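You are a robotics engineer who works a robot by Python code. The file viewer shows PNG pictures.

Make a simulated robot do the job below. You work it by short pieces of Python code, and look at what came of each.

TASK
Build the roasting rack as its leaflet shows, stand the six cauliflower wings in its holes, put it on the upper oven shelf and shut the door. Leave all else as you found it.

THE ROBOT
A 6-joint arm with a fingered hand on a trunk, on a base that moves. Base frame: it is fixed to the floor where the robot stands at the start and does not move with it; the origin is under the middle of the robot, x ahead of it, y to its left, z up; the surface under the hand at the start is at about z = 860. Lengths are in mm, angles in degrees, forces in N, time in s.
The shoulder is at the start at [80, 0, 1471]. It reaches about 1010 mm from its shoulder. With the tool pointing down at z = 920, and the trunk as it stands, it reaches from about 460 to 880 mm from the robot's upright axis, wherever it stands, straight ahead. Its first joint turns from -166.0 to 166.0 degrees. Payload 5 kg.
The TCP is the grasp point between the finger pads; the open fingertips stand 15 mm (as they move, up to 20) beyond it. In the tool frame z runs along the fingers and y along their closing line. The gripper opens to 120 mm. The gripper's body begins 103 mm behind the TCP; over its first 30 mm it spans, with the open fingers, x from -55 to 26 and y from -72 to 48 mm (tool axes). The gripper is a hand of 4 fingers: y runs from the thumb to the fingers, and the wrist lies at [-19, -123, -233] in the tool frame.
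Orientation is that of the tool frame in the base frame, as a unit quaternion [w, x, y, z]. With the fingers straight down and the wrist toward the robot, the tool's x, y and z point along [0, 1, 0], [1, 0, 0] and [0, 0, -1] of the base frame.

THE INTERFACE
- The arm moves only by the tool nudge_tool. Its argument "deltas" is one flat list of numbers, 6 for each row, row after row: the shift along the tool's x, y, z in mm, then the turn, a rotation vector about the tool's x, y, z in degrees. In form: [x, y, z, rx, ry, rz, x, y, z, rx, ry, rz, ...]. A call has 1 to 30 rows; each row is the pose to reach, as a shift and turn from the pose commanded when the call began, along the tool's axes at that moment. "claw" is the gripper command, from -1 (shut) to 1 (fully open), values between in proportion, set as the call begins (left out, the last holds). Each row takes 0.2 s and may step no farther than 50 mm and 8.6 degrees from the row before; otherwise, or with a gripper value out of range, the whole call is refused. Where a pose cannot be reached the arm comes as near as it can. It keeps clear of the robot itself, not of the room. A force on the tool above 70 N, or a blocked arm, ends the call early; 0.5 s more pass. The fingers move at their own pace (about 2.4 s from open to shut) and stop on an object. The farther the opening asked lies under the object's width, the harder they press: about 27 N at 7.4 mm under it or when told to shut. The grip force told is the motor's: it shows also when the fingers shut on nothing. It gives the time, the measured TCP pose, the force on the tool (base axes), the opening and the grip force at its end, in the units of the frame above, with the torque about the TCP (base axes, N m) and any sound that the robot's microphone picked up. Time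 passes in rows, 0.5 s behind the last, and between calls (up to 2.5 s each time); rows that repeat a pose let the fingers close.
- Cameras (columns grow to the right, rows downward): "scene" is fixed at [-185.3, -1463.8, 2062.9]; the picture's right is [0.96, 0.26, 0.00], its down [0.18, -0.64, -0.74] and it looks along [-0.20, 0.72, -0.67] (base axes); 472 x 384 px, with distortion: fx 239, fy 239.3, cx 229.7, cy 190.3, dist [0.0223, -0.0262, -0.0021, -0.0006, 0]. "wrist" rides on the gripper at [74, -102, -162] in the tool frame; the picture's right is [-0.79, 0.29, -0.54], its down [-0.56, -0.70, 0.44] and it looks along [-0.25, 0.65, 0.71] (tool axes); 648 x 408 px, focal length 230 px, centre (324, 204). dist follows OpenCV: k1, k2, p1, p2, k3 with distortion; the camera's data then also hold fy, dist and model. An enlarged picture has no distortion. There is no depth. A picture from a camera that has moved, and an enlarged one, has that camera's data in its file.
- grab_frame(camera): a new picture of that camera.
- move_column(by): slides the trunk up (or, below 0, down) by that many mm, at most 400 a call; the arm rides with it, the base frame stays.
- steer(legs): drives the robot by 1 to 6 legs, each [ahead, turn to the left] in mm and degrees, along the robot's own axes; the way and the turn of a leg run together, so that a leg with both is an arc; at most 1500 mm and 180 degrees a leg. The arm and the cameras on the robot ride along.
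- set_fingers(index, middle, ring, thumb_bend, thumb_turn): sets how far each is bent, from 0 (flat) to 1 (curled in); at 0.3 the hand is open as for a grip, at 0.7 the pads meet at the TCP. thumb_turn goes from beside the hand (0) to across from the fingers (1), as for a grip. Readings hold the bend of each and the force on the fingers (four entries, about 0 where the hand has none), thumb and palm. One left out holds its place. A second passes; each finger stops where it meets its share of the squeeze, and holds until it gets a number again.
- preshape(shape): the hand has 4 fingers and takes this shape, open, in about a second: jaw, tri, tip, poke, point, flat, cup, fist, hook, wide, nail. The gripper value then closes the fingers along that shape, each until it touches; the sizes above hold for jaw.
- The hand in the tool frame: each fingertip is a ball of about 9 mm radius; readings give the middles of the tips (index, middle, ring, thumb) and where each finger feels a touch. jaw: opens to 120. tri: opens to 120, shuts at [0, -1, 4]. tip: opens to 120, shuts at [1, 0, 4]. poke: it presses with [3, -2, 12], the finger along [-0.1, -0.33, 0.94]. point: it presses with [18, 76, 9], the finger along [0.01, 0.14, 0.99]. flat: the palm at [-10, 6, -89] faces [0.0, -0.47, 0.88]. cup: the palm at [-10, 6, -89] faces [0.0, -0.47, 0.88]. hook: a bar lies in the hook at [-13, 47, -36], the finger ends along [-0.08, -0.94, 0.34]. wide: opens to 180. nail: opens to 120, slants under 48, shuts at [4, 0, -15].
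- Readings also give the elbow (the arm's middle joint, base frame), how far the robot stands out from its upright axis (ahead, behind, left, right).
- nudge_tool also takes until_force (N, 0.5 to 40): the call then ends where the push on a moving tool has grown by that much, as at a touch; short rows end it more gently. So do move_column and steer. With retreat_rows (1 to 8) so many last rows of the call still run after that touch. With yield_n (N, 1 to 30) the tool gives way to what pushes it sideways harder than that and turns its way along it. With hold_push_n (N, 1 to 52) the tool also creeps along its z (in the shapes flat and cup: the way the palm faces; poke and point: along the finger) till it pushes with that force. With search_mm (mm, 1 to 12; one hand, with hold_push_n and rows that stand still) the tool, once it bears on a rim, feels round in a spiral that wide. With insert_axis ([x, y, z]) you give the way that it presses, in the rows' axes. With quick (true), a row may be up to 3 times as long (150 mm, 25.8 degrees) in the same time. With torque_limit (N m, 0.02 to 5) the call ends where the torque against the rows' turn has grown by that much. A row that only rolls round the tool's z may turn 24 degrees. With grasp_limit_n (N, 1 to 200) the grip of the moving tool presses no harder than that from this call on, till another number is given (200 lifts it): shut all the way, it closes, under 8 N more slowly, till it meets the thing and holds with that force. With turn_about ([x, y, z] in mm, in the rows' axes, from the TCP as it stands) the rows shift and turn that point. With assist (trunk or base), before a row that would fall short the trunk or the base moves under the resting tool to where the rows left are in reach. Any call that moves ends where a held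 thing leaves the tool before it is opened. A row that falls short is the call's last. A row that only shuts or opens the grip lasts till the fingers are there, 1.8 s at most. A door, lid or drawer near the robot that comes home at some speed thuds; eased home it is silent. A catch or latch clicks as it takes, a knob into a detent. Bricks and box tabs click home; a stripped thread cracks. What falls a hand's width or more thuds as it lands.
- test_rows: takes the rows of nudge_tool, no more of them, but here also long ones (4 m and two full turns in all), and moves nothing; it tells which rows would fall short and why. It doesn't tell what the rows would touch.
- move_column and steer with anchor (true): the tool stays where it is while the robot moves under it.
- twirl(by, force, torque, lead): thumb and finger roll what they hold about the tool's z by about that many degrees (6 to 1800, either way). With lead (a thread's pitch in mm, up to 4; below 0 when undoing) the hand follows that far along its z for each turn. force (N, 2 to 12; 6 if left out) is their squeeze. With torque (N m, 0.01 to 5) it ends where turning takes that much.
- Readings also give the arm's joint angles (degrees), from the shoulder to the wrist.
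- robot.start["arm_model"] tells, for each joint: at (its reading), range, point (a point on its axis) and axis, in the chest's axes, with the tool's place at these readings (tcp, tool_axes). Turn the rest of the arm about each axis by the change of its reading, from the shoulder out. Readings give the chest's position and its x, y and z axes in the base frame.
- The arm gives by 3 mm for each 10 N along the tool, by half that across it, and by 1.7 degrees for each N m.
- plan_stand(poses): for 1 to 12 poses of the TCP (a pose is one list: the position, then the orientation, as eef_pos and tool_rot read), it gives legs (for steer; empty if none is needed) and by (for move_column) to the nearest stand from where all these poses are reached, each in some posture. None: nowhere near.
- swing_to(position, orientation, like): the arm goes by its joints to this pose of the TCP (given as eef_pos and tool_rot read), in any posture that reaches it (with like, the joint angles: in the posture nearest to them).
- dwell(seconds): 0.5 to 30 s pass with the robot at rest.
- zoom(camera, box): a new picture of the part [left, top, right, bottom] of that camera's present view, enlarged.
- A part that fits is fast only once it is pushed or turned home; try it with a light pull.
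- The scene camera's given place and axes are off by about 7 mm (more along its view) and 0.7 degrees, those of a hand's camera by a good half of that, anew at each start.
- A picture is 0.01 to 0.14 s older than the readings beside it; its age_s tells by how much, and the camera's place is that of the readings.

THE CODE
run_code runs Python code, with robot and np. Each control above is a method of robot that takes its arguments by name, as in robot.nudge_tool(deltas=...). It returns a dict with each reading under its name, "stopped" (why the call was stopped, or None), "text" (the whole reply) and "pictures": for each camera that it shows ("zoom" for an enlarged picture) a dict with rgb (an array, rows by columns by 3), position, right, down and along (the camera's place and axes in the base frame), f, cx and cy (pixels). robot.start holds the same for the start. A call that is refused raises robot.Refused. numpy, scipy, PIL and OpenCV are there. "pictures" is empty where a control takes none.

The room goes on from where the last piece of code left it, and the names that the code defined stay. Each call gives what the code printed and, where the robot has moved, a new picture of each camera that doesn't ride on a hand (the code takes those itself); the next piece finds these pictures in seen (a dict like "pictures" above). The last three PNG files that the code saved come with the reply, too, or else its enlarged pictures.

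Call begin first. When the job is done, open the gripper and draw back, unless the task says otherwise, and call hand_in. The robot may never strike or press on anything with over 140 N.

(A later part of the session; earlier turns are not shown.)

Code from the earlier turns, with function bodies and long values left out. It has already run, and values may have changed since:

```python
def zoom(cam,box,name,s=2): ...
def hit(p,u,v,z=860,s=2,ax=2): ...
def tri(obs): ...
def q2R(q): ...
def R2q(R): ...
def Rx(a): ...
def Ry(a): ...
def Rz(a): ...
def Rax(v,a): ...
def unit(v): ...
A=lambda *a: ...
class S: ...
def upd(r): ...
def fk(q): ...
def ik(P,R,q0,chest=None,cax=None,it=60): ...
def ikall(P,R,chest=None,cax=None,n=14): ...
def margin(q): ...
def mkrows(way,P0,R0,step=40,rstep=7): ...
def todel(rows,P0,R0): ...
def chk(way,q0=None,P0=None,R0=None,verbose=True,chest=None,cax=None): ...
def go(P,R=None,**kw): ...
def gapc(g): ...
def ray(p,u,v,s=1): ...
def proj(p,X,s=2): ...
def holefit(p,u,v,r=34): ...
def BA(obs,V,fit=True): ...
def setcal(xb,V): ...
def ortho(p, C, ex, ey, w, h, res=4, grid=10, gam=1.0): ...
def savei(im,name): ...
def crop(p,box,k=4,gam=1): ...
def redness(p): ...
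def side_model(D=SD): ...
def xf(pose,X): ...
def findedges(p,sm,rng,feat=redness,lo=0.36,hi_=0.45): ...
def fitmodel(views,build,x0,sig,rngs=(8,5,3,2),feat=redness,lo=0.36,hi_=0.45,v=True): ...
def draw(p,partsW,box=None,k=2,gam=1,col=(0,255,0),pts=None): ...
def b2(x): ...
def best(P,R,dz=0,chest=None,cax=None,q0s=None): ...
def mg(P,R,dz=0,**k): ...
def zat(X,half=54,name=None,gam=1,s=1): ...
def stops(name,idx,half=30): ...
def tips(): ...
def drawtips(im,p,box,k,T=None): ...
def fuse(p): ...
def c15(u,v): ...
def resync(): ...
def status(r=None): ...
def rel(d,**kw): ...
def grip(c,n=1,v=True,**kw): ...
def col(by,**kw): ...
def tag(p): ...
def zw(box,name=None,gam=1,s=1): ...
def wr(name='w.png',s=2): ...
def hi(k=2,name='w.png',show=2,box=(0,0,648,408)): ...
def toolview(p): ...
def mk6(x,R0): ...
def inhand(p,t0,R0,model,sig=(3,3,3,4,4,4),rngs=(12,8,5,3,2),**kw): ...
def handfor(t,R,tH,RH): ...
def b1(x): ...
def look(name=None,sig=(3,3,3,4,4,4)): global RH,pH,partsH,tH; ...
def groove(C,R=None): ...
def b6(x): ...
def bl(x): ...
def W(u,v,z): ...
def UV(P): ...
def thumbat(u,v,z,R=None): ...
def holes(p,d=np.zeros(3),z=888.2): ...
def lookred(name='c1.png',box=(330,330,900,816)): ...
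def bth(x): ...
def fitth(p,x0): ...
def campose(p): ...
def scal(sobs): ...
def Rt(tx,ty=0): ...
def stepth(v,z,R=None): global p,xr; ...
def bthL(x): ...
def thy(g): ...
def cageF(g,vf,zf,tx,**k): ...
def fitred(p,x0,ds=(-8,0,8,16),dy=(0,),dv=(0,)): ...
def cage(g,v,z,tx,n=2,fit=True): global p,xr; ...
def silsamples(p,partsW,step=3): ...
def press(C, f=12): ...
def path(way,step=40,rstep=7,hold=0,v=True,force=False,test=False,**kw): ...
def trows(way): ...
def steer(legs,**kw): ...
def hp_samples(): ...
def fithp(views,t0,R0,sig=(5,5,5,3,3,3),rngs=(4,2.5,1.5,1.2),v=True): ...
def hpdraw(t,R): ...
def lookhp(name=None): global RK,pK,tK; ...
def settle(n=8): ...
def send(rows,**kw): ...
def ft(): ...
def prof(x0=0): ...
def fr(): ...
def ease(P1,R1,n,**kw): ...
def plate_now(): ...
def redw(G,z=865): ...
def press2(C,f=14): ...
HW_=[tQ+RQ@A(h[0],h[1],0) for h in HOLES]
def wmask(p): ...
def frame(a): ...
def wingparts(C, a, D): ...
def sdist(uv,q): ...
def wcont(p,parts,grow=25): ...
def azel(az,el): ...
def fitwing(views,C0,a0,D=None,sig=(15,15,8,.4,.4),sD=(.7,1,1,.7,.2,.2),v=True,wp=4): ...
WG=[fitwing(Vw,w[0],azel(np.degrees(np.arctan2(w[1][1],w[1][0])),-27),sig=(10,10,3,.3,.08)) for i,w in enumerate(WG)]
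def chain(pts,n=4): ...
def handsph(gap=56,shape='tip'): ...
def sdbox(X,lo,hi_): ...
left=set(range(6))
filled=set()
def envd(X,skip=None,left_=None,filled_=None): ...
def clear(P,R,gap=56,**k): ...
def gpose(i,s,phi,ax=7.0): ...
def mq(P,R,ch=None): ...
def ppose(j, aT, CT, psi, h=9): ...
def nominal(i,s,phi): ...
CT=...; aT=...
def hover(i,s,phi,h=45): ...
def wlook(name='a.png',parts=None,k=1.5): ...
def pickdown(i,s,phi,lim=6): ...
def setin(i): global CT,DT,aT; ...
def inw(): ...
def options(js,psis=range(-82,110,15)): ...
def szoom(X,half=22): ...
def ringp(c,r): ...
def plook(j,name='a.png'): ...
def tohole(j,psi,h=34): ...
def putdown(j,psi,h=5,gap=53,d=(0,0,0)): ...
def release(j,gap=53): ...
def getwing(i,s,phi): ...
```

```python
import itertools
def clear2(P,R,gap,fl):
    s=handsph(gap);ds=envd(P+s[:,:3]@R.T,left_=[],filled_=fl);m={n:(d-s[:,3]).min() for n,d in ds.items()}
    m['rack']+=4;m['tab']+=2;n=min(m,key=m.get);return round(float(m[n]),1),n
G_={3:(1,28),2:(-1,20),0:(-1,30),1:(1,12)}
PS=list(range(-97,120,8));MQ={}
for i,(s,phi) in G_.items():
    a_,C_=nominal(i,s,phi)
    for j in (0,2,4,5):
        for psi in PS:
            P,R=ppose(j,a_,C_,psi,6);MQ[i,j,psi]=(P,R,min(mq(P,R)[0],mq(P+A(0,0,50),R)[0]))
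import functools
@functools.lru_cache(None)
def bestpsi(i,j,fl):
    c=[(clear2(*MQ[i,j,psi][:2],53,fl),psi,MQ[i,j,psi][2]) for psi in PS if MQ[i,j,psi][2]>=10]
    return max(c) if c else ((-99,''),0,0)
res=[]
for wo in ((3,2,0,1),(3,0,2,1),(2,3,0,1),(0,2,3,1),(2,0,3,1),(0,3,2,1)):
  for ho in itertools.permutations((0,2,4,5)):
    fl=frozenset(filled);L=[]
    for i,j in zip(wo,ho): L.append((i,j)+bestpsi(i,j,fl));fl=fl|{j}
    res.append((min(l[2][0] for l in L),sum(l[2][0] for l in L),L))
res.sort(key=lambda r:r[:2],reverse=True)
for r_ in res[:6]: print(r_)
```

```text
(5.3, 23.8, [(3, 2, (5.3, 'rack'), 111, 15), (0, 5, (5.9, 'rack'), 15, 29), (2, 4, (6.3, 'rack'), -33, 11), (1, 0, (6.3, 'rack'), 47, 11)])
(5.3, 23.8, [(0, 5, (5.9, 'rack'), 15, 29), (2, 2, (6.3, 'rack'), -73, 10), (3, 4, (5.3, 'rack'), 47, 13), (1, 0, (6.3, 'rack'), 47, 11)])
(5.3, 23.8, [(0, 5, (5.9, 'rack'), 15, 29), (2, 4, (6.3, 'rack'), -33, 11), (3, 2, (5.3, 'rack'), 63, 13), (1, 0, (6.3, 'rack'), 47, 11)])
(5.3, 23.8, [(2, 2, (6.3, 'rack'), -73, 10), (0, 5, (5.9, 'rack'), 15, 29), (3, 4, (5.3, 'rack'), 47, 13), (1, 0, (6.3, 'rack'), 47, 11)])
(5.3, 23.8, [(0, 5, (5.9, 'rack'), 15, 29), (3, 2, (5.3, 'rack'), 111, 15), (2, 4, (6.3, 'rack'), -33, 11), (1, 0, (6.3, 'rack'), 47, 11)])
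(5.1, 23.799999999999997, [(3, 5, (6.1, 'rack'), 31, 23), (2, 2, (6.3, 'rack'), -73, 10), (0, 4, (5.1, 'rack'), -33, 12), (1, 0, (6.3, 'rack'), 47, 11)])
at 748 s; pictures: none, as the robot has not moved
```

```python
if getwing(3,1,28): print(options([2],range(53,130,8)))
```

```text
clear (np.float64(24.8), 'w3') (0.00555541419592774, 35.139049737591236, np.float64(5.569724649883973), array([ 30.76,  14.2 ,   0.  ,  81.58, -13.76, -52.48,  60.95]))
views 4 med 0.72 C [ 517.6 -336.8  879.2] uv [ 465.7 -405.6  879.2] az 10.0 el -24.0 D [21.  28.2  5.1 27.3  6.   4.3]
clear (np.float64(1.1), 'rim')
(array([0.02, 0.02, 0.27]), array([ 0.02, -0.13,  0.21])) None
755.4 gap 54.4 grip 0.0 [0.0, 0.0, 0.0, 0.0, 0.1, 0.0] F [0.3, -0.1, -0.8] T [-0.05, -0.01, -0.01]
  tips [[-0.8, 35.8, 4.7], [-10.8, -5.3, -56.0], [-32.8, -8.1, -64.7], [-0.3, -36.3, 3.7]] 
  touch None
in hand [ 4.23 -0.98  9.33] [0.62 0.   0.79]
758.0 gap 36.6 grip 6.1 [5.5, 0.0, 0.0, 0.0, 6.0, 0.0] F [0.06, 0.08, 0.08] T [0.02, 0.01, 0.01]
  tips [[0.0, 27.0, 4.8], [-11.7, -2.1, -68.4], [-33.2, -5.8, -77.0], [0.5, -28.6, 3.9]] 
  touch [[1.6, 21.4, 6.2], None, None, [-1.3, -21.9, 5.0]]
760.0 gap 36.6 grip 5.7 [5.5, 0.0, 0.0, 0.1, 5.7, 0.0] F [0.0, -0.4, 0.3] T [-0.01, 0.01, -0.04]
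  tips [[0.0, 27.0, 4.8], [-11.7, -2.1, -68.4], [-33.2, -5.8, -77.0], [0.5, -28.6, 3.9]] 
  touch [[1.5, 21.7, 6.5], None, None, [-1.0, -21.8, 4.9]]
[(2, 53, 4.4, 'rack', 11), (2, 61, 4.4, 'rack', 11), (2, 69, 4.4, 'rack', 13), (2, 77, 4.4, 'rack', 14), (2, 85, 4.4, 'rack', 17), (2, 93, 4.4, 'rack', 19), (2, 101, 4.4, 'rack', 23), (2, 109, 4.4, 'rack', 17), (2, 117, 4.4, 'rack', 11)]
at 760 s; pictures: scene, a.png, b.png
```

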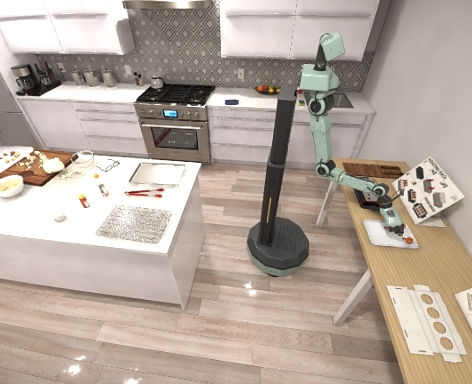

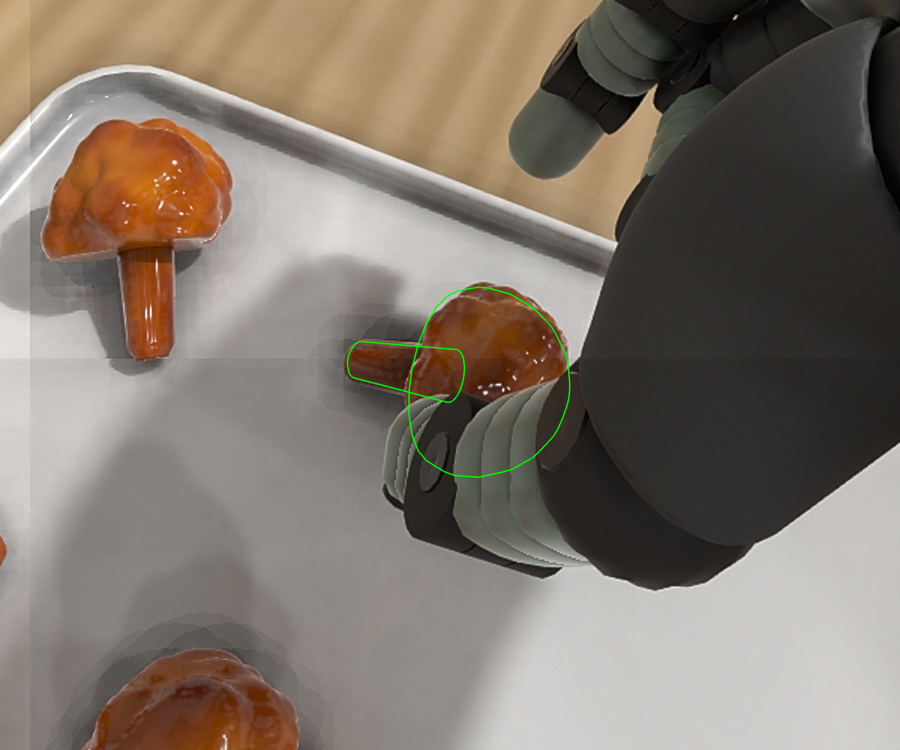

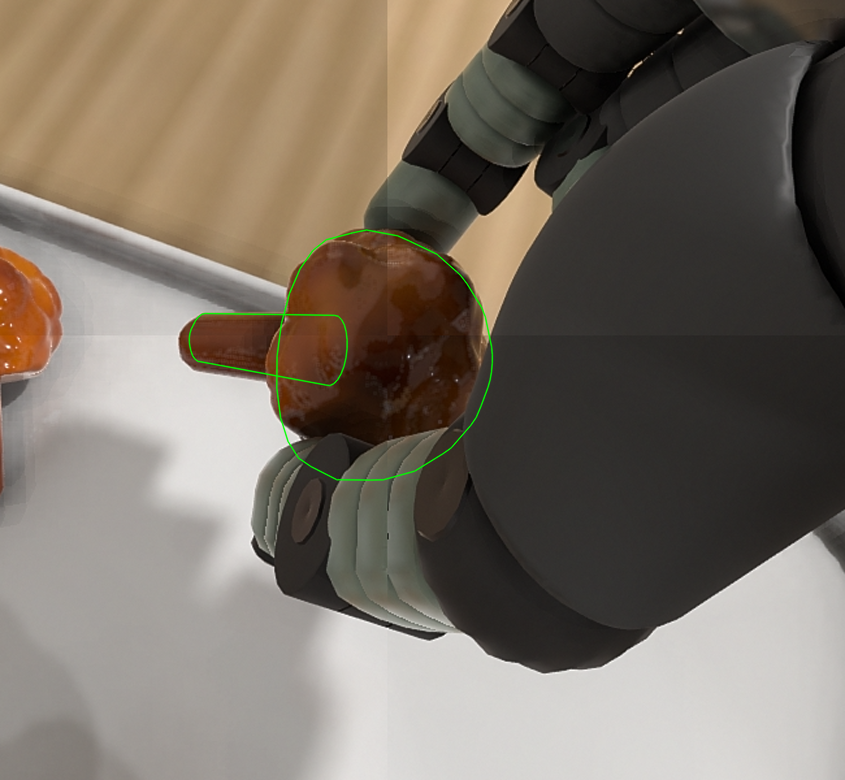

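```python
Pm,Rm=ppose(2,aT,CT,8,34);Pm=W(470,-170,1010)
way=[(A(S.Pc[0],S.Pc[1],1000),S.Rc),(Pm,Rm)];print(chk(way))
S.learn=True;path(way,test=True,v=False,step=30,rstep=6)
p,z=tohole(2,98)
```

```text
chk err 0.0 margin 40 jump 5 [ -0.98   4.61   0.   107.42 -26.54 -68.14 -20.25]
(0.0012495048934651693, 39.58334536276368, np.float64(5.125799691718214), array([ -0.98,   4.61,   0.  , 107.42, -26.54, -68.14, -20.25]))
clear (np.float64(49.4), 'rack') (0.015766657564367608, 23.670498854601675, np.float64(8.882344551391746), array([  13.29,   -2.66,    0.  ,  111.04,   47.63,  -88.34, -117.01]))
(array([-1.  , -1.07,  0.34]), array([-0.07,  0.23, -0.17]))
769.5 gap 36.6 grip 5.4 [4.8, 0.0, 0.0, 0.0, 4.9, 0.1] F [0.1, 0.1, -0.2] T [-0.01, -0.01, -0.02]
  tips [[0.0, 27.0, 4.8], [-10.5, -2.5, -68.7], [-32.8, -4.9, -78.0], [-0.2, -28.9, 2.9]] 
  touch [[2.1, 20.8, 5.9], None, None, [-1.7, -20.4, 5.0]]
at 769 s; pictures: scene, a.png
```

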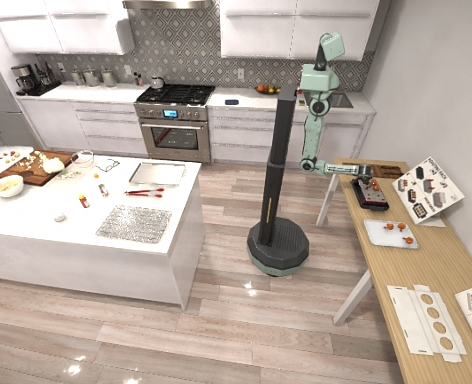

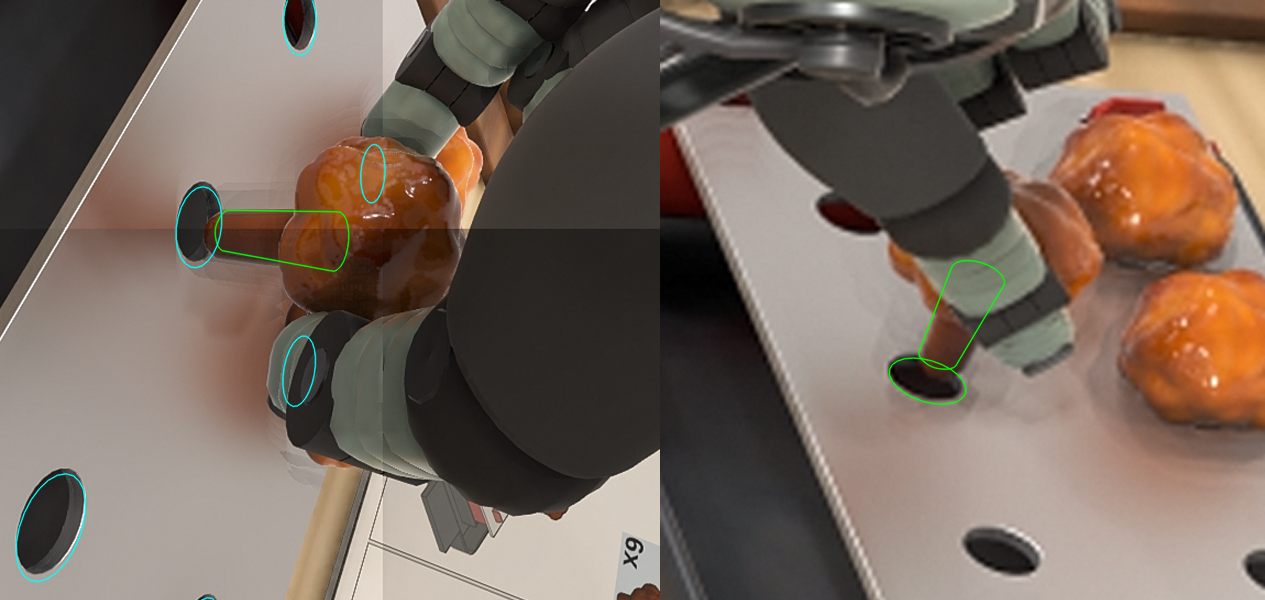

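```python
r=putdown(2,98,h=6);plook(2)
if (S.P+S.R@CT-HW_[2])[2]<11: release(2)
```

```text
h [0.5 0.1 4.8] None
772.2 gap 36.6 grip 5.9 [4.8, 0.0, 0.0, 0.0, 4.9, 0.0] F [0.4, -0.2, -0.9] T [0.01, -0.03, -0.02]
  tips [[0.0, 27.0, 4.8], [-10.5, -2.5, -68.7], [-32.8, -4.9, -78.0], [-0.2, -28.9, 2.9]] 
  touch [[2.7, 21.4, 6.1], None, None, [-0.9, -20.7, 5.6]]
774.4 gap 52.3 grip 0.0 [0.0, 0.1, 0.0, 0.0, 0.0, 0.0] F [-0.04, 0.01, -0.15] T [-0.01, 0.02, -0.01]
  tips [[-0.7, 34.7, 4.5], [-11.2, -3.9, -56.3], [-32.7, -8.2, -66.1], [0.7, -37.7, 3.9]] 
  touch None
None
at 777 s; pictures: scene, a.png, b.png
```

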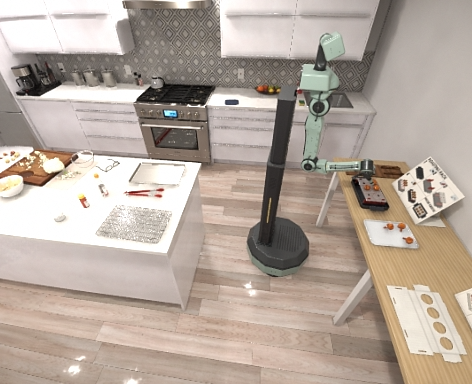

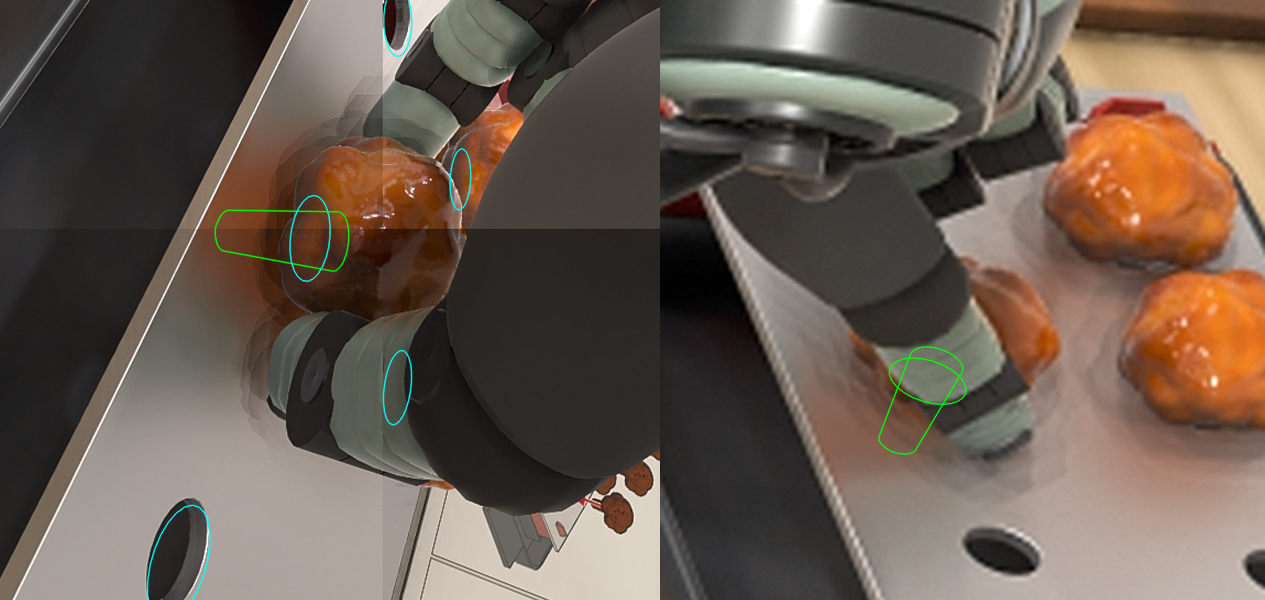

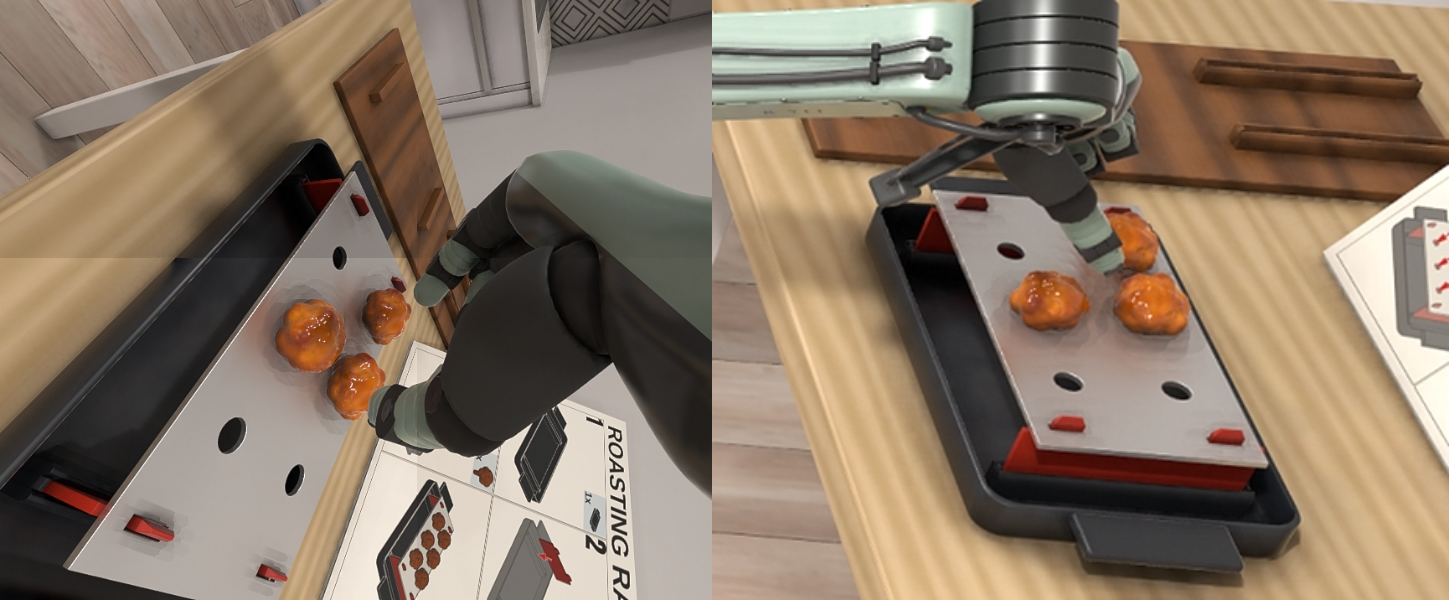

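```python
print([(phi,clear(*gpose(0,-1,phi),55,skip=0)) for phi in (24,28,32)])
if getwing(0,-1,28): print(options([5]))
```

```text
[(24, (np.float64(1.2), 'rim')), (28, (np.float64(1.2), 'rim')), (32, (np.float64(1.2), 'rim'))]
clear (np.float64(24.8), 'w0') (0.008626327015048072, 23.685095124993197, np.float64(7.432762509581956), array([ 12.52,  24.1 ,   0.  ,  69.85, -23.21, -54.36,  -7.8 ]))
views 4 med 0.61 C [ 585.9 -233.5  881.3] uv [ 547.7 -312.8  881.3] az -97.0 el -28.0 D [20.5 29.6  5.1 27.4  6.   4.4]
clear (np.float64(2.4), 'rim')
(array([0.24, 0.67, 0.73]), array([-0.15, -0.36, -0.15])) None
784.1 gap 54.0 grip 0.1 [0.0, 0.0, 0.1, 0.0, 0.0, 0.1] F [-0.8, -0.6, -0.6] T [0.0, -0.05, 0.0]
  tips [[-0.1, 36.4, 5.7], [-11.2, -3.9, -56.3], [-32.7, -8.2, -66.1], [-0.3, -37.7, 4.1]] 
  touch None
in hand [-4.09 -1.09  9.96] [-0.57 -0.    0.82]
786.6 gap 38.1 grip 5.6 [4.9, 0.0, 0.1, 0.0, 4.8, 0.0] F [-0.1, 0.08, 0.01] T [0.02, 0.01, -0.01]
  tips [[0.5, 27.1, 4.8], [-11.1, -1.9, -68.9], [-32.9, -5.1, -78.4], [-0.1, -29.9, 2.6]] 
  touch [[0.4, 19.5, 5.9], None, None, [-2.3, -23.7, 4.3]]
788.5 gap 38.0 grip 6.4 [4.9, 0.0, 0.0, 0.0, 4.8, 0.0] F [0.8, -0.8, -1.0] T [0.01, 0.01, 0.02]
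  tips [[0.5, 27.1, 4.8], [-11.1, -1.9, -68.9], [-32.9, -5.1, -78.4], [-0.1, -29.9, 2.6]] 
  touch [[1.4, 19.6, 6.2], None, None, [-1.7, -23.7, 5.0]]
[(5, -82, -2.8, 'h3', 25), (5, -67, -1.4, 'h3', 20), (5, -52, 1.4, 'tab', 19), (5, -37, 4.6, 'rack', 20), (5, -22, 5.0, 'rack', 24), (5, -7, 5.4, 'rack', 29), (5, 8, 5.4, 'rack', 33), (5, 23, 5.2, 'rack', 25), (5, 38, 4.6, 'rack', 17), (5, 53, 4.6, 'rack', 11)]
at 789 s; pictures: scene, a.png, b.png
```

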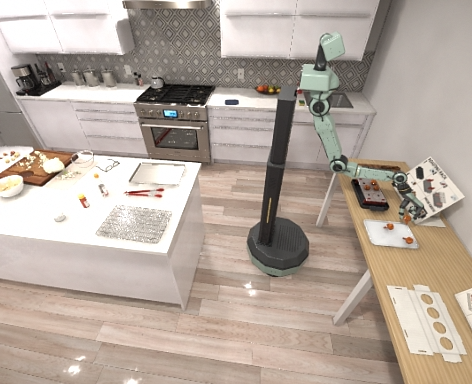

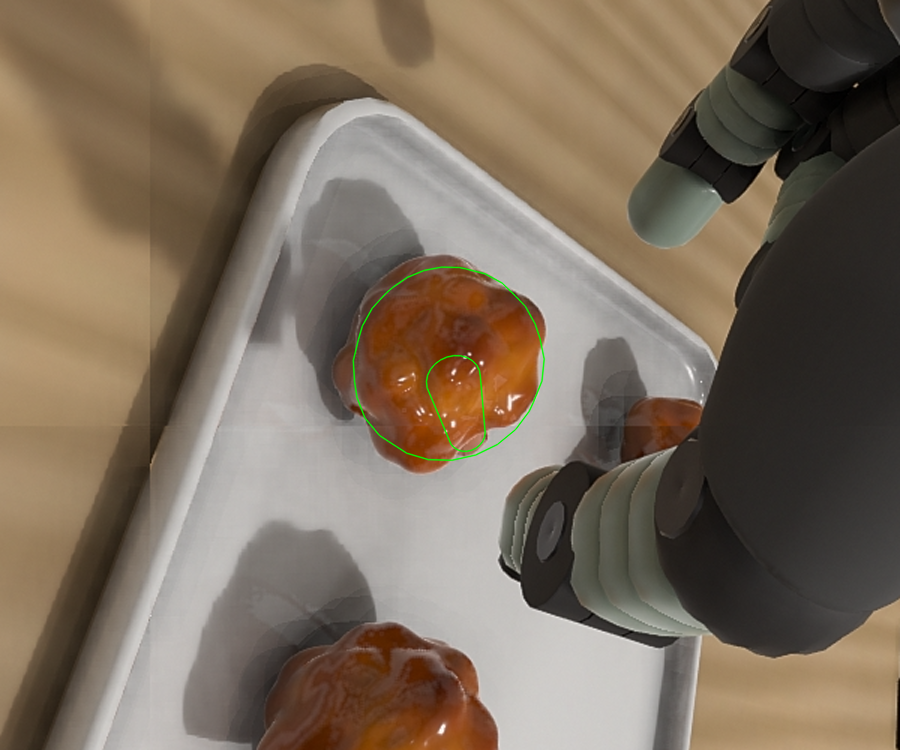

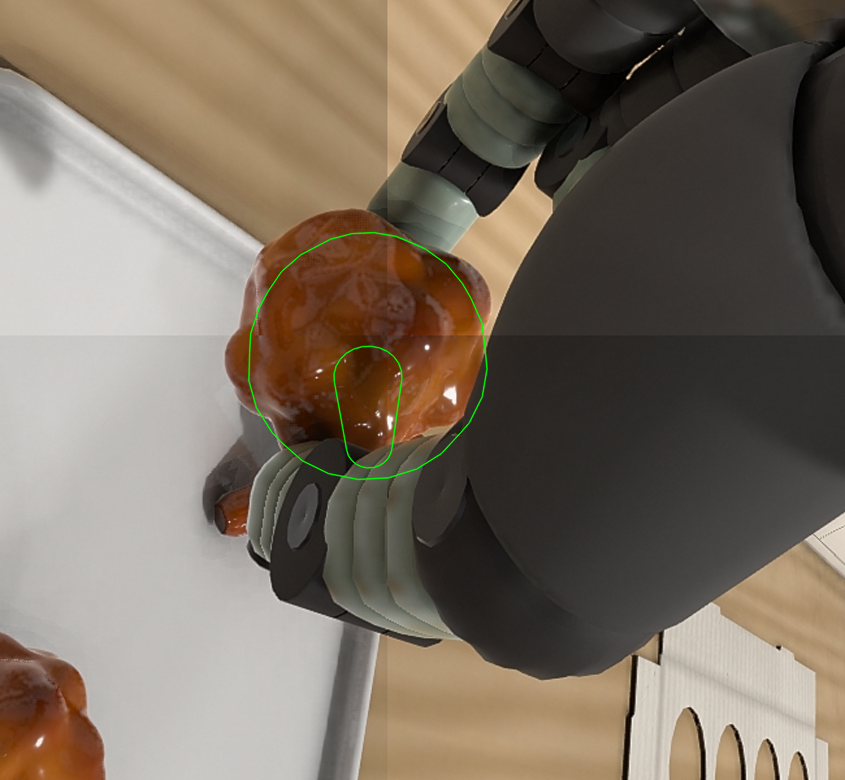

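```python
p,z=tohole(5,23,h=36)
```

```text
clear (np.float64(49.1), 'h3') (0.01750921848185393, 22.49436613900214, np.float64(8.070679985954923), array([ 21.  ,  18.83,   0.  ,  81.41,  47.97, -89.97, -27.64]))
(array([-0.27,  0.2 ,  0.07]), array([-0.06,  0.25, -0.04]))
792.9 gap 37.7 grip 5.7 [4.7, 0.0, 0.1, 0.0, 4.6, 0.0] F [-0.1, 0.7, 0.1] T [0.02, 0.04, -0.02]
  tips [[0.5, 27.1, 4.8], [-11.1, -1.9, -68.9], [-32.9, -5.1, -78.4], [-0.1, -29.9, 2.6]] 
  touch [[1.2, 19.6, 6.1], None, None, [-1.5, -23.0, 4.6]]
at 793 s; pictures: scene, a.png
```

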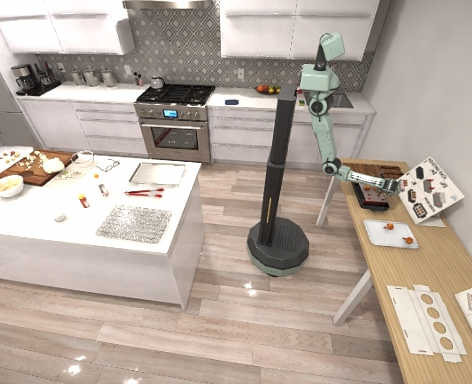

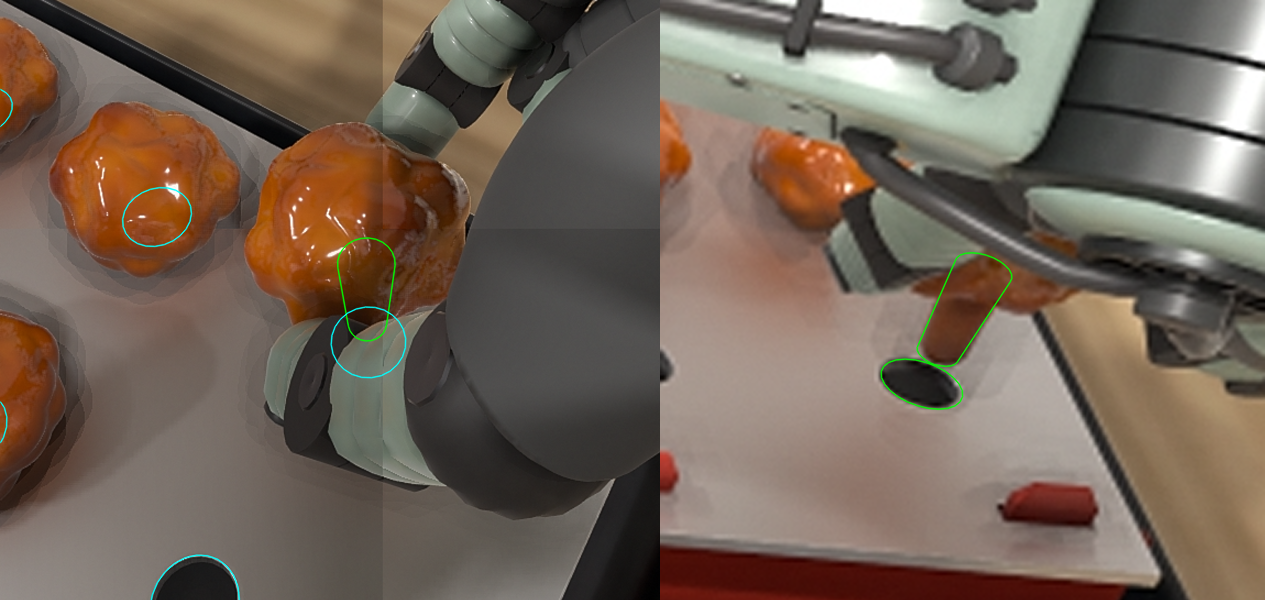

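```python
r=putdown(5,23,h=6);plook(5)
if (S.P+S.R@CT-HW_[5])[2]<11: release(5)
```

```text
h [ 0.8 -0.8  7. ] None
795.8 gap 37.7 grip 6.0 [4.8, 0.0, 0.1, 0.0, 4.5, 0.0] F [-0.7, 0.5, 0.2] T [-0.03, -0.03, -0.02]
  tips [[0.5, 27.1, 4.8], [-11.1, -1.9, -68.9], [-32.9, -5.1, -78.4], [-0.1, -29.9, 2.6]] 
  touch [[1.0, 20.2, 6.3], None, None, [-1.8, -22.7, 5.1]]
798.0 gap 53.1 grip 0.1 [0.0, 0.0, 0.0, 0.1, 0.0, 0.0] F [0.11, 0.11, -0.13] T [0.0, 0.0, 0.01]
  tips [[0.0, 35.1, 5.2], [-11.6, -5.2, -56.1], [-32.7, -8.1, -66.5], [0.3, -37.2, 4.5]] 
  touch None
None
at 800 s; pictures: scene, a.png, b.png
```

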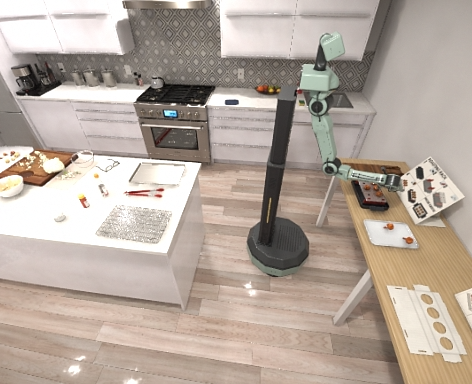

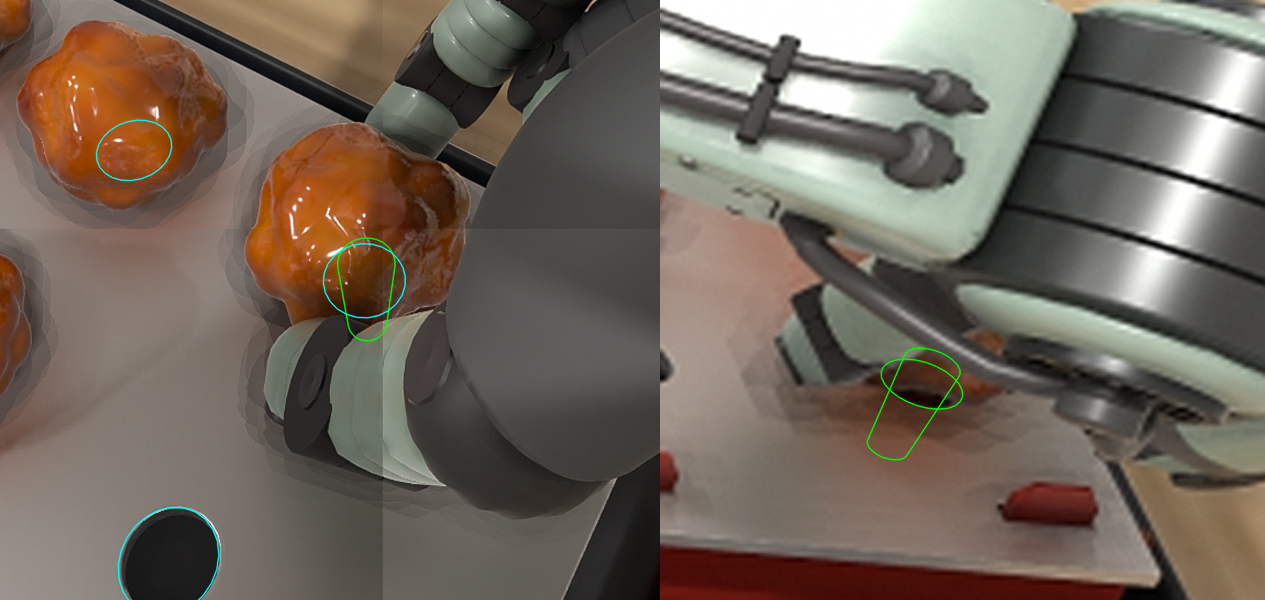

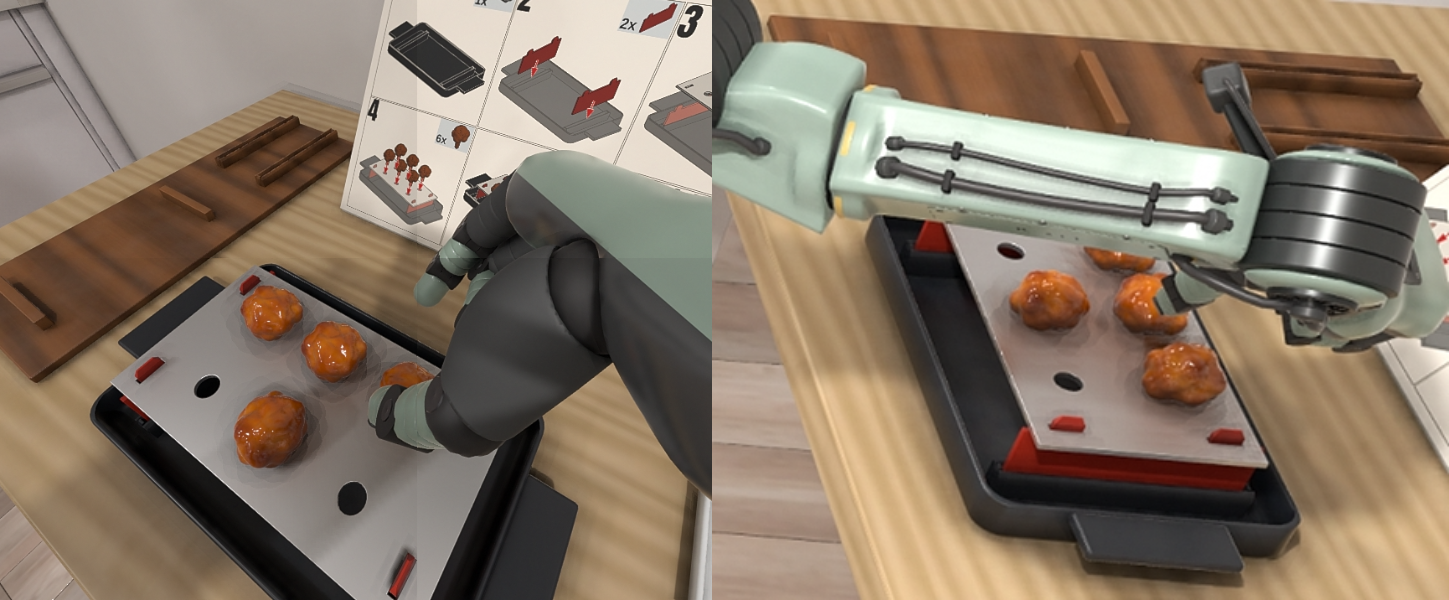

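```python
for phi in (14,18,22):
    P,R=gpose(2,-1,phi);print(phi,clear(P,R,55,skip=2),[mq(P+A(0,0,h),R)[0] for h in (0,45,70,115)])
    a_,C_=nominal(2,-1,phi);print([(psi,clear2(*ppose(4,a_,C_,psi,6),53,frozenset(filled)),mq(*ppose(4,a_,C_,psi,6))[0],mq(*ppose(4,a_,C_,psi,70))[0]) for psi in(-45,-37,-29,45,53,61)])
```

```text
14 (np.float64(4.7), 'rim') [34, 27, 24, 18]
[(-45, (5.9, 'tab'), 7, 6), (-37, (3.1, 'tab'), 9, 9), (-29, (3.0, 'tab'), 13, 12), (45, (-5.8, 'h5'), 13, 4), (53, (-12.3, 'h5'), 4, 2), (61, (-20.5, 'h5'), -1, 0)]
18 (np.float64(4.8), 'rim') [32, 26, 23, 17]
[(-45, (6.3, 'rack'), 7, 7), (-37, (5.5, 'tab'), 9, 9), (-29, (5.8, 'tab'), 13, 12), (45, (-3.6, 'h5'), 12, 5), (53, (-10.8, 'h5'), 11, 2), (61, (-18.1, 'h5'), -1, -1)]
22 (np.float64(4.9), 'rim') [21, 26, 22, 16]
[(-45, (6.1, 'rack'), 8, 8), (-37, (6.1, 'rack'), 10, 10), (-29, (6.1, 'rack'), 13, 13), (45, (-1.4, 'h5'), 13, 5), (53, (-8.9, 'h5'), 10, 2), (61, (-15.3, 'h5'), 10, -1)]
at 800 s; pictures: none, as the robot has not moved
```

```python
if getwing(2,-1,20): print(options([4],range(-50,-15,5)))
```

```text
clear (np.float64(24.8), 'w2') (0.07320264449034992, 17.126017773830725, np.float64(8.11086507188788), array([ 10.57,  36.76,   0.  ,  50.33, -41.36, -89.04,  62.17]))
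views 4 med 0.68 C [ 508.5 -245.6  881.3] uv [ 469.3 -314.   881.3] az -167.0 el -23.0 D [20.8 29.6  4.9 27.3  6.   4.4]
clear (np.float64(4.1), 'rim')
(array([ 0.29,  1.9 , -0.81]), array([ 0.13,  0.06, -0.1 ])) None
808.0 gap 53.8 grip 0.0 [0.0, 0.0, 0.1, 0.1, 0.0, 0.0] F [-0.6, -0.5, -1.2] T [-0.01, 0.0, 0.04]
  tips [[-0.4, 35.6, 4.7], [-11.6, -5.2, -56.1], [-32.7, -8.1, -66.5], [0.3, -37.2, 4.5]] 
  touch None
in hand [-5.62 -0.09  8.18] [-0.74  0.    0.68]
810.5 gap 40.0 grip 6.5 [4.6, 0.1, 0.0, 0.0, 4.4, 0.1] F [-0.07, 0.09, -0.08] T [-0.02, 0.04, -0.01]
  tips [[0.5, 28.2, 4.5], [-11.9, -2.1, -69.6], [-32.5, -5.3, -76.5], [0.1, -29.5, 3.6]] 
  touch [[0.7, 21.7, 6.0], None, None, [-1.6, -21.4, 3.6]]
812.4 gap 39.9 grip 7.0 [4.6, 0.0, 0.1, 0.0, 4.5, 0.0] F [-0.7, 0.3, 0.1] T [-0.01, 0.0, -0.01]
  tips [[0.5, 28.2, 4.5], [-11.9, -2.1, -69.6], [-32.5, -5.3, -76.5], [0.1, -29.5, 3.6]] 
  touch [[0.9, 21.6, 6.2], None, None, [-2.4, -21.5, 3.7]]
[(4, -35, 5.4, 'rack', 10), (4, -30, 5.4, 'rack', 12), (4, -25, 3.8, 'h5', 14), (4, -20, 1.4, 'h5', 16)]
at 812 s; pictures: scene, a.png, b.png
```

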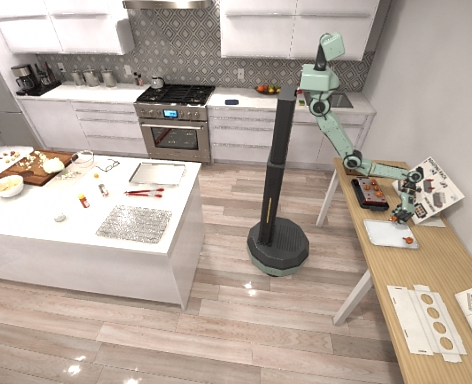

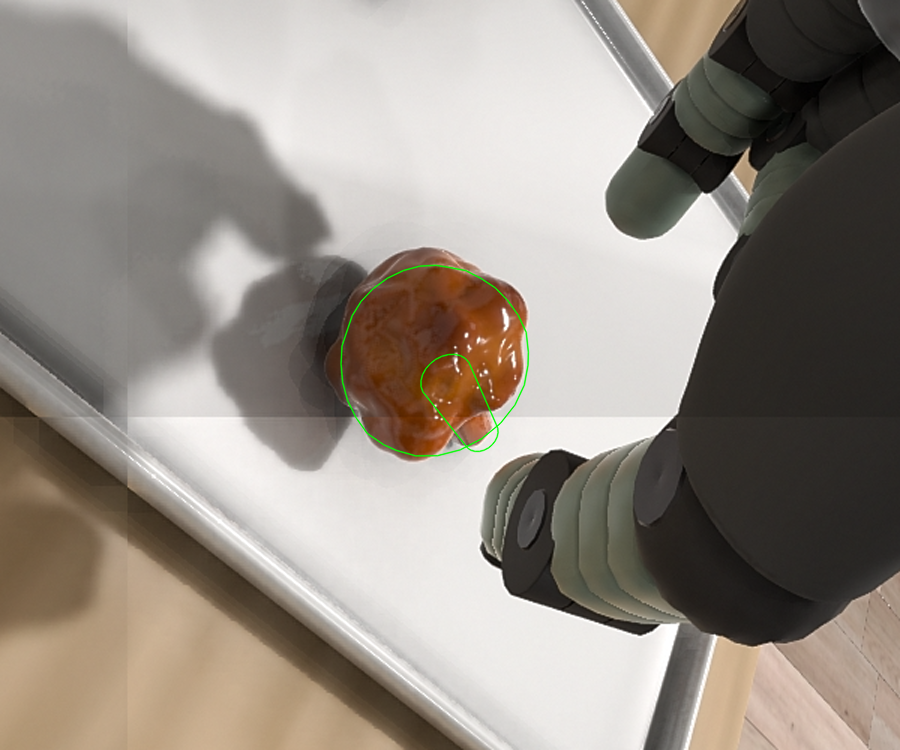

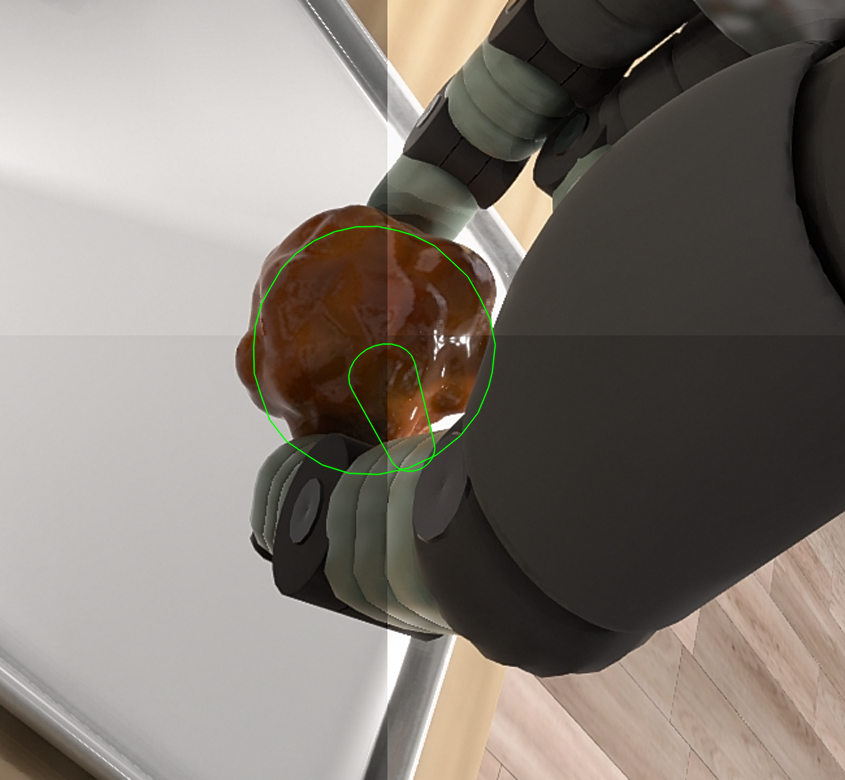

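```python
p,z=tohole(4,-31,h=36)
```

```text
clear (np.float64(34.6), 'h5') (0.06431895745926136, 17.434368124333275, np.float64(11.674680360018243), array([ 21.29, -13.54,   0.  , 112.68,  36.62, -53.34,  16.68]))
(array([ 0.33,  0.1 , -0.87]), array([ 0.07,  0.02, -0.04]))
817.3 gap 37.8 grip 5.9 [4.6, 0.0, 0.0, 0.1, 4.5, 0.0] F [-0.2, -0.2, 0.5] T [-0.01, -0.01, -0.01]
  tips [[-0.3, 27.5, 4.2], [-11.9, -2.1, -69.6], [-32.5, -5.3, -76.5], [-1.2, -28.5, 3.6]] 
  touch [[1.4, 21.0, 6.6], None, None, [-2.9, -20.7, 4.2]]
at 817 s; pictures: scene, a.png
```

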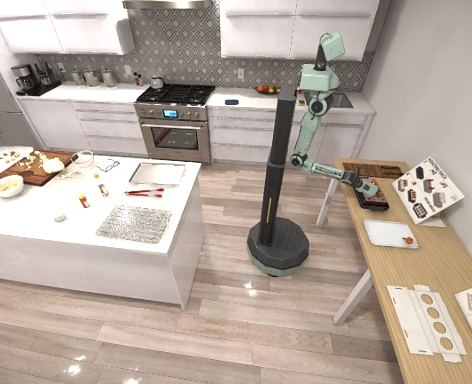

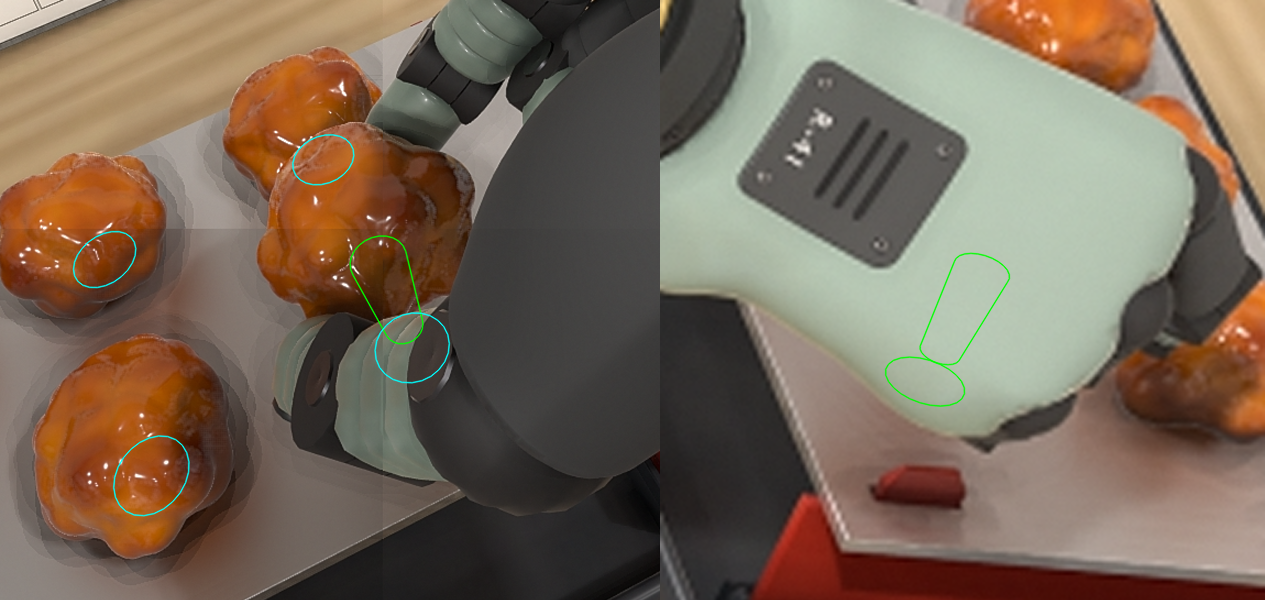

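```python
r=putdown(4,-31,h=6.5);plook(4)
```

```text
h [-0.6  0.3  6. ] None
820.0 gap 37.8 grip 6.0 [4.5, 0.0, 0.0, 0.0, 4.9, 0.0] F [-0.2, -0.4, 0.1] T [0.0, 0.02, 0.03]
  tips [[-0.3, 27.5, 4.2], [-11.9, -2.1, -69.6], [-32.5, -5.3, -76.5], [0.3, -29.2, 4.0]] 
  touch [[0.9, 21.2, 5.6], None, None, [-2.6, -20.5, 3.7]]
at 820 s; pictures: scene, a.png
```

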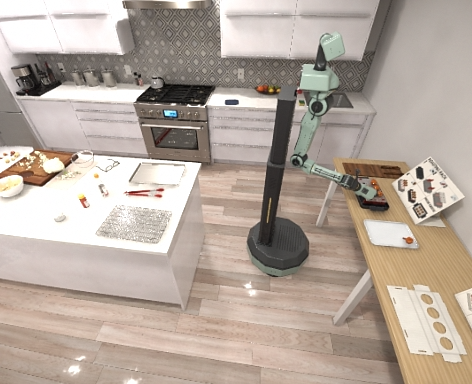

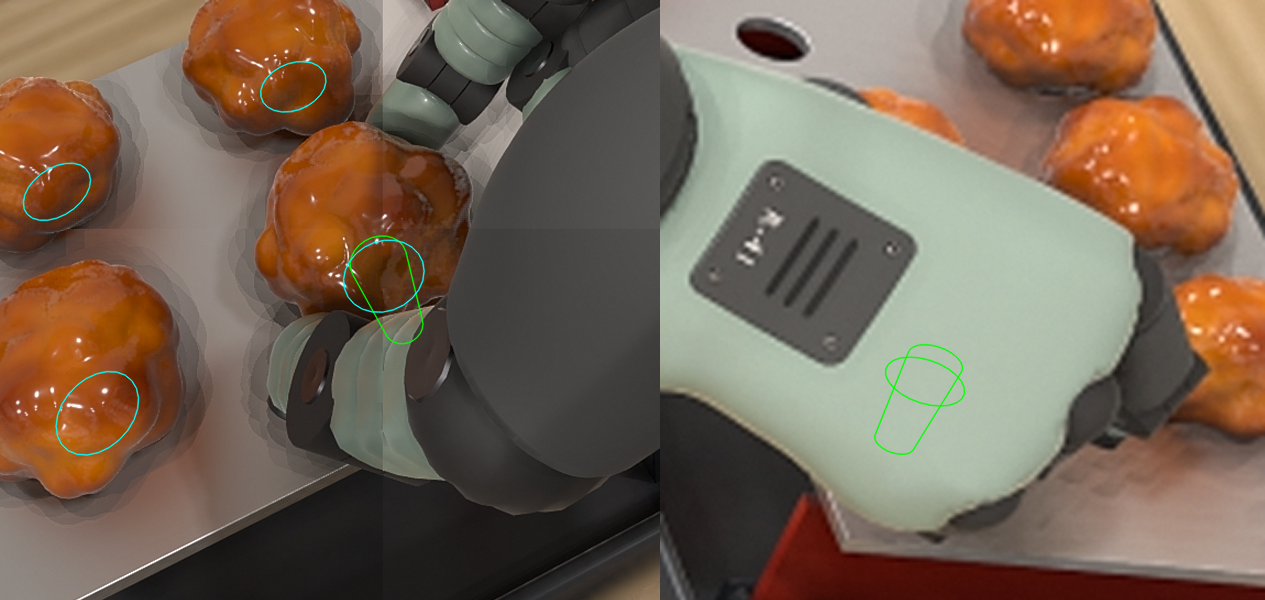

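```python
release(4,gap=52)
res=[]
for cx in (-90,-50,-10):
  for cy in (0,-100,-200):
    for cz in (1517,1470):
        ch=A(cx,cy,cz);row=[]
        for s,phi in ((1,10),(1,20)):
            P,R=gpose(1,s,phi);m1=min(mq(P+A(0,0,h),R,ch)[0] for h in(0,110))
            a_,C_=nominal(1,s,phi);m2=max((min(mq(*ppose(0,a_,C_,psi,h),ch)[0] for h in(6,75)),psi) for psi in(-37,50))
            row.append((m1,m2))
        print(ch,row)
for phi in (10,20):
    a_,C_=nominal(1,1,phi);print([(psi,clear2(*ppose(0,a_,C_,psi,6),53,frozenset(filled))) for psi in(-45,-37,-29,45,53,61)])
```

```text
822.0 gap 51.3 grip 0.0 [0.0, 0.1, 0.1, 0.0, 0.0, 0.1] F [-0.06, 0.05, -0.26] T [0.02, 0.01, 0.0]
  tips [[-0.5, 34.8, 5.0], [-11.2, -3.7, -56.1], [-33.2, -7.3, -64.9], [-1.2, -35.5, 4.1]] 
  touch None
None
[ -90.    0. 1517.] [(-1, (5, 50)), (-1, (7, 50))]
[ -90.    0. 1470.] [(-1, (5, 50)), (-1, (7, 50))]
[ -90. -100. 1517.] [(-1, (15, 50)), (-1, (15, 50))]
[ -90. -100. 1470.] [(3, (15, 50)), (-1, (16, 50))]
[ -90. -200. 1517.] [(26, (26, 50)), (-1, (26, 50))]
[ -90. -200. 1470.] [(20, (27, 50)), (12, (27, 50))]
[ -50.    0. 1517.] [(-1, (1, 50)), (-1, (2, 50))]
[ -50.    0. 1470.] [(-1, (1, 50)), (-1, (2, 50))]
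[ -50. -100. 1517.] [(14, (11, 50)), (-1, (11, 50))]
[ -50. -100. 1470.] [(16, (12, 50)), (-1, (12, 50))]
[ -50. -200. 1517.] [(21, (24, 50)), (19, (23, 50))]
[ -50. -200. 1470.] [(15, (24, 50)), (13, (24, 50))]
[ -10.    0. 1517.] [(-1, (-1, 50)), (-1, (-1, 50))]
[ -10.    0. 1470.] [(7, (-1, 50)), (-1, (-1, 50))]
[ -10. -100. 1517.] [(16, (9, 50)), (-1, (8, 50))]
[ -10. -100. 1470.] [(11, (9, 50)), (9, (9, 50))]
[ -10. -200. 1517.] [(17, (22, 50)), (14, (20, 50))]
[ -10. -200. 1470.] [(11, (22, 50)), (9, (21, 50))]
[(-45, (1.6, 'h1')), (-37, (-2.7, 'h1')), (-29, (-6.3, 'h1')), (45, (5.8, 'h1')), (53, (6.4, 'rack')), (61, (6.4, 'rack'))]
[(-45, (5.2, 'tab')), (-37, (2.4, 'h1')), (-29, (-1.5, 'h1')), (45, (5.6, 'rack')), (53, (5.6, 'rack')), (61, (5.6, 'rack'))]
at 824 s; pictures: scene, b.png
```

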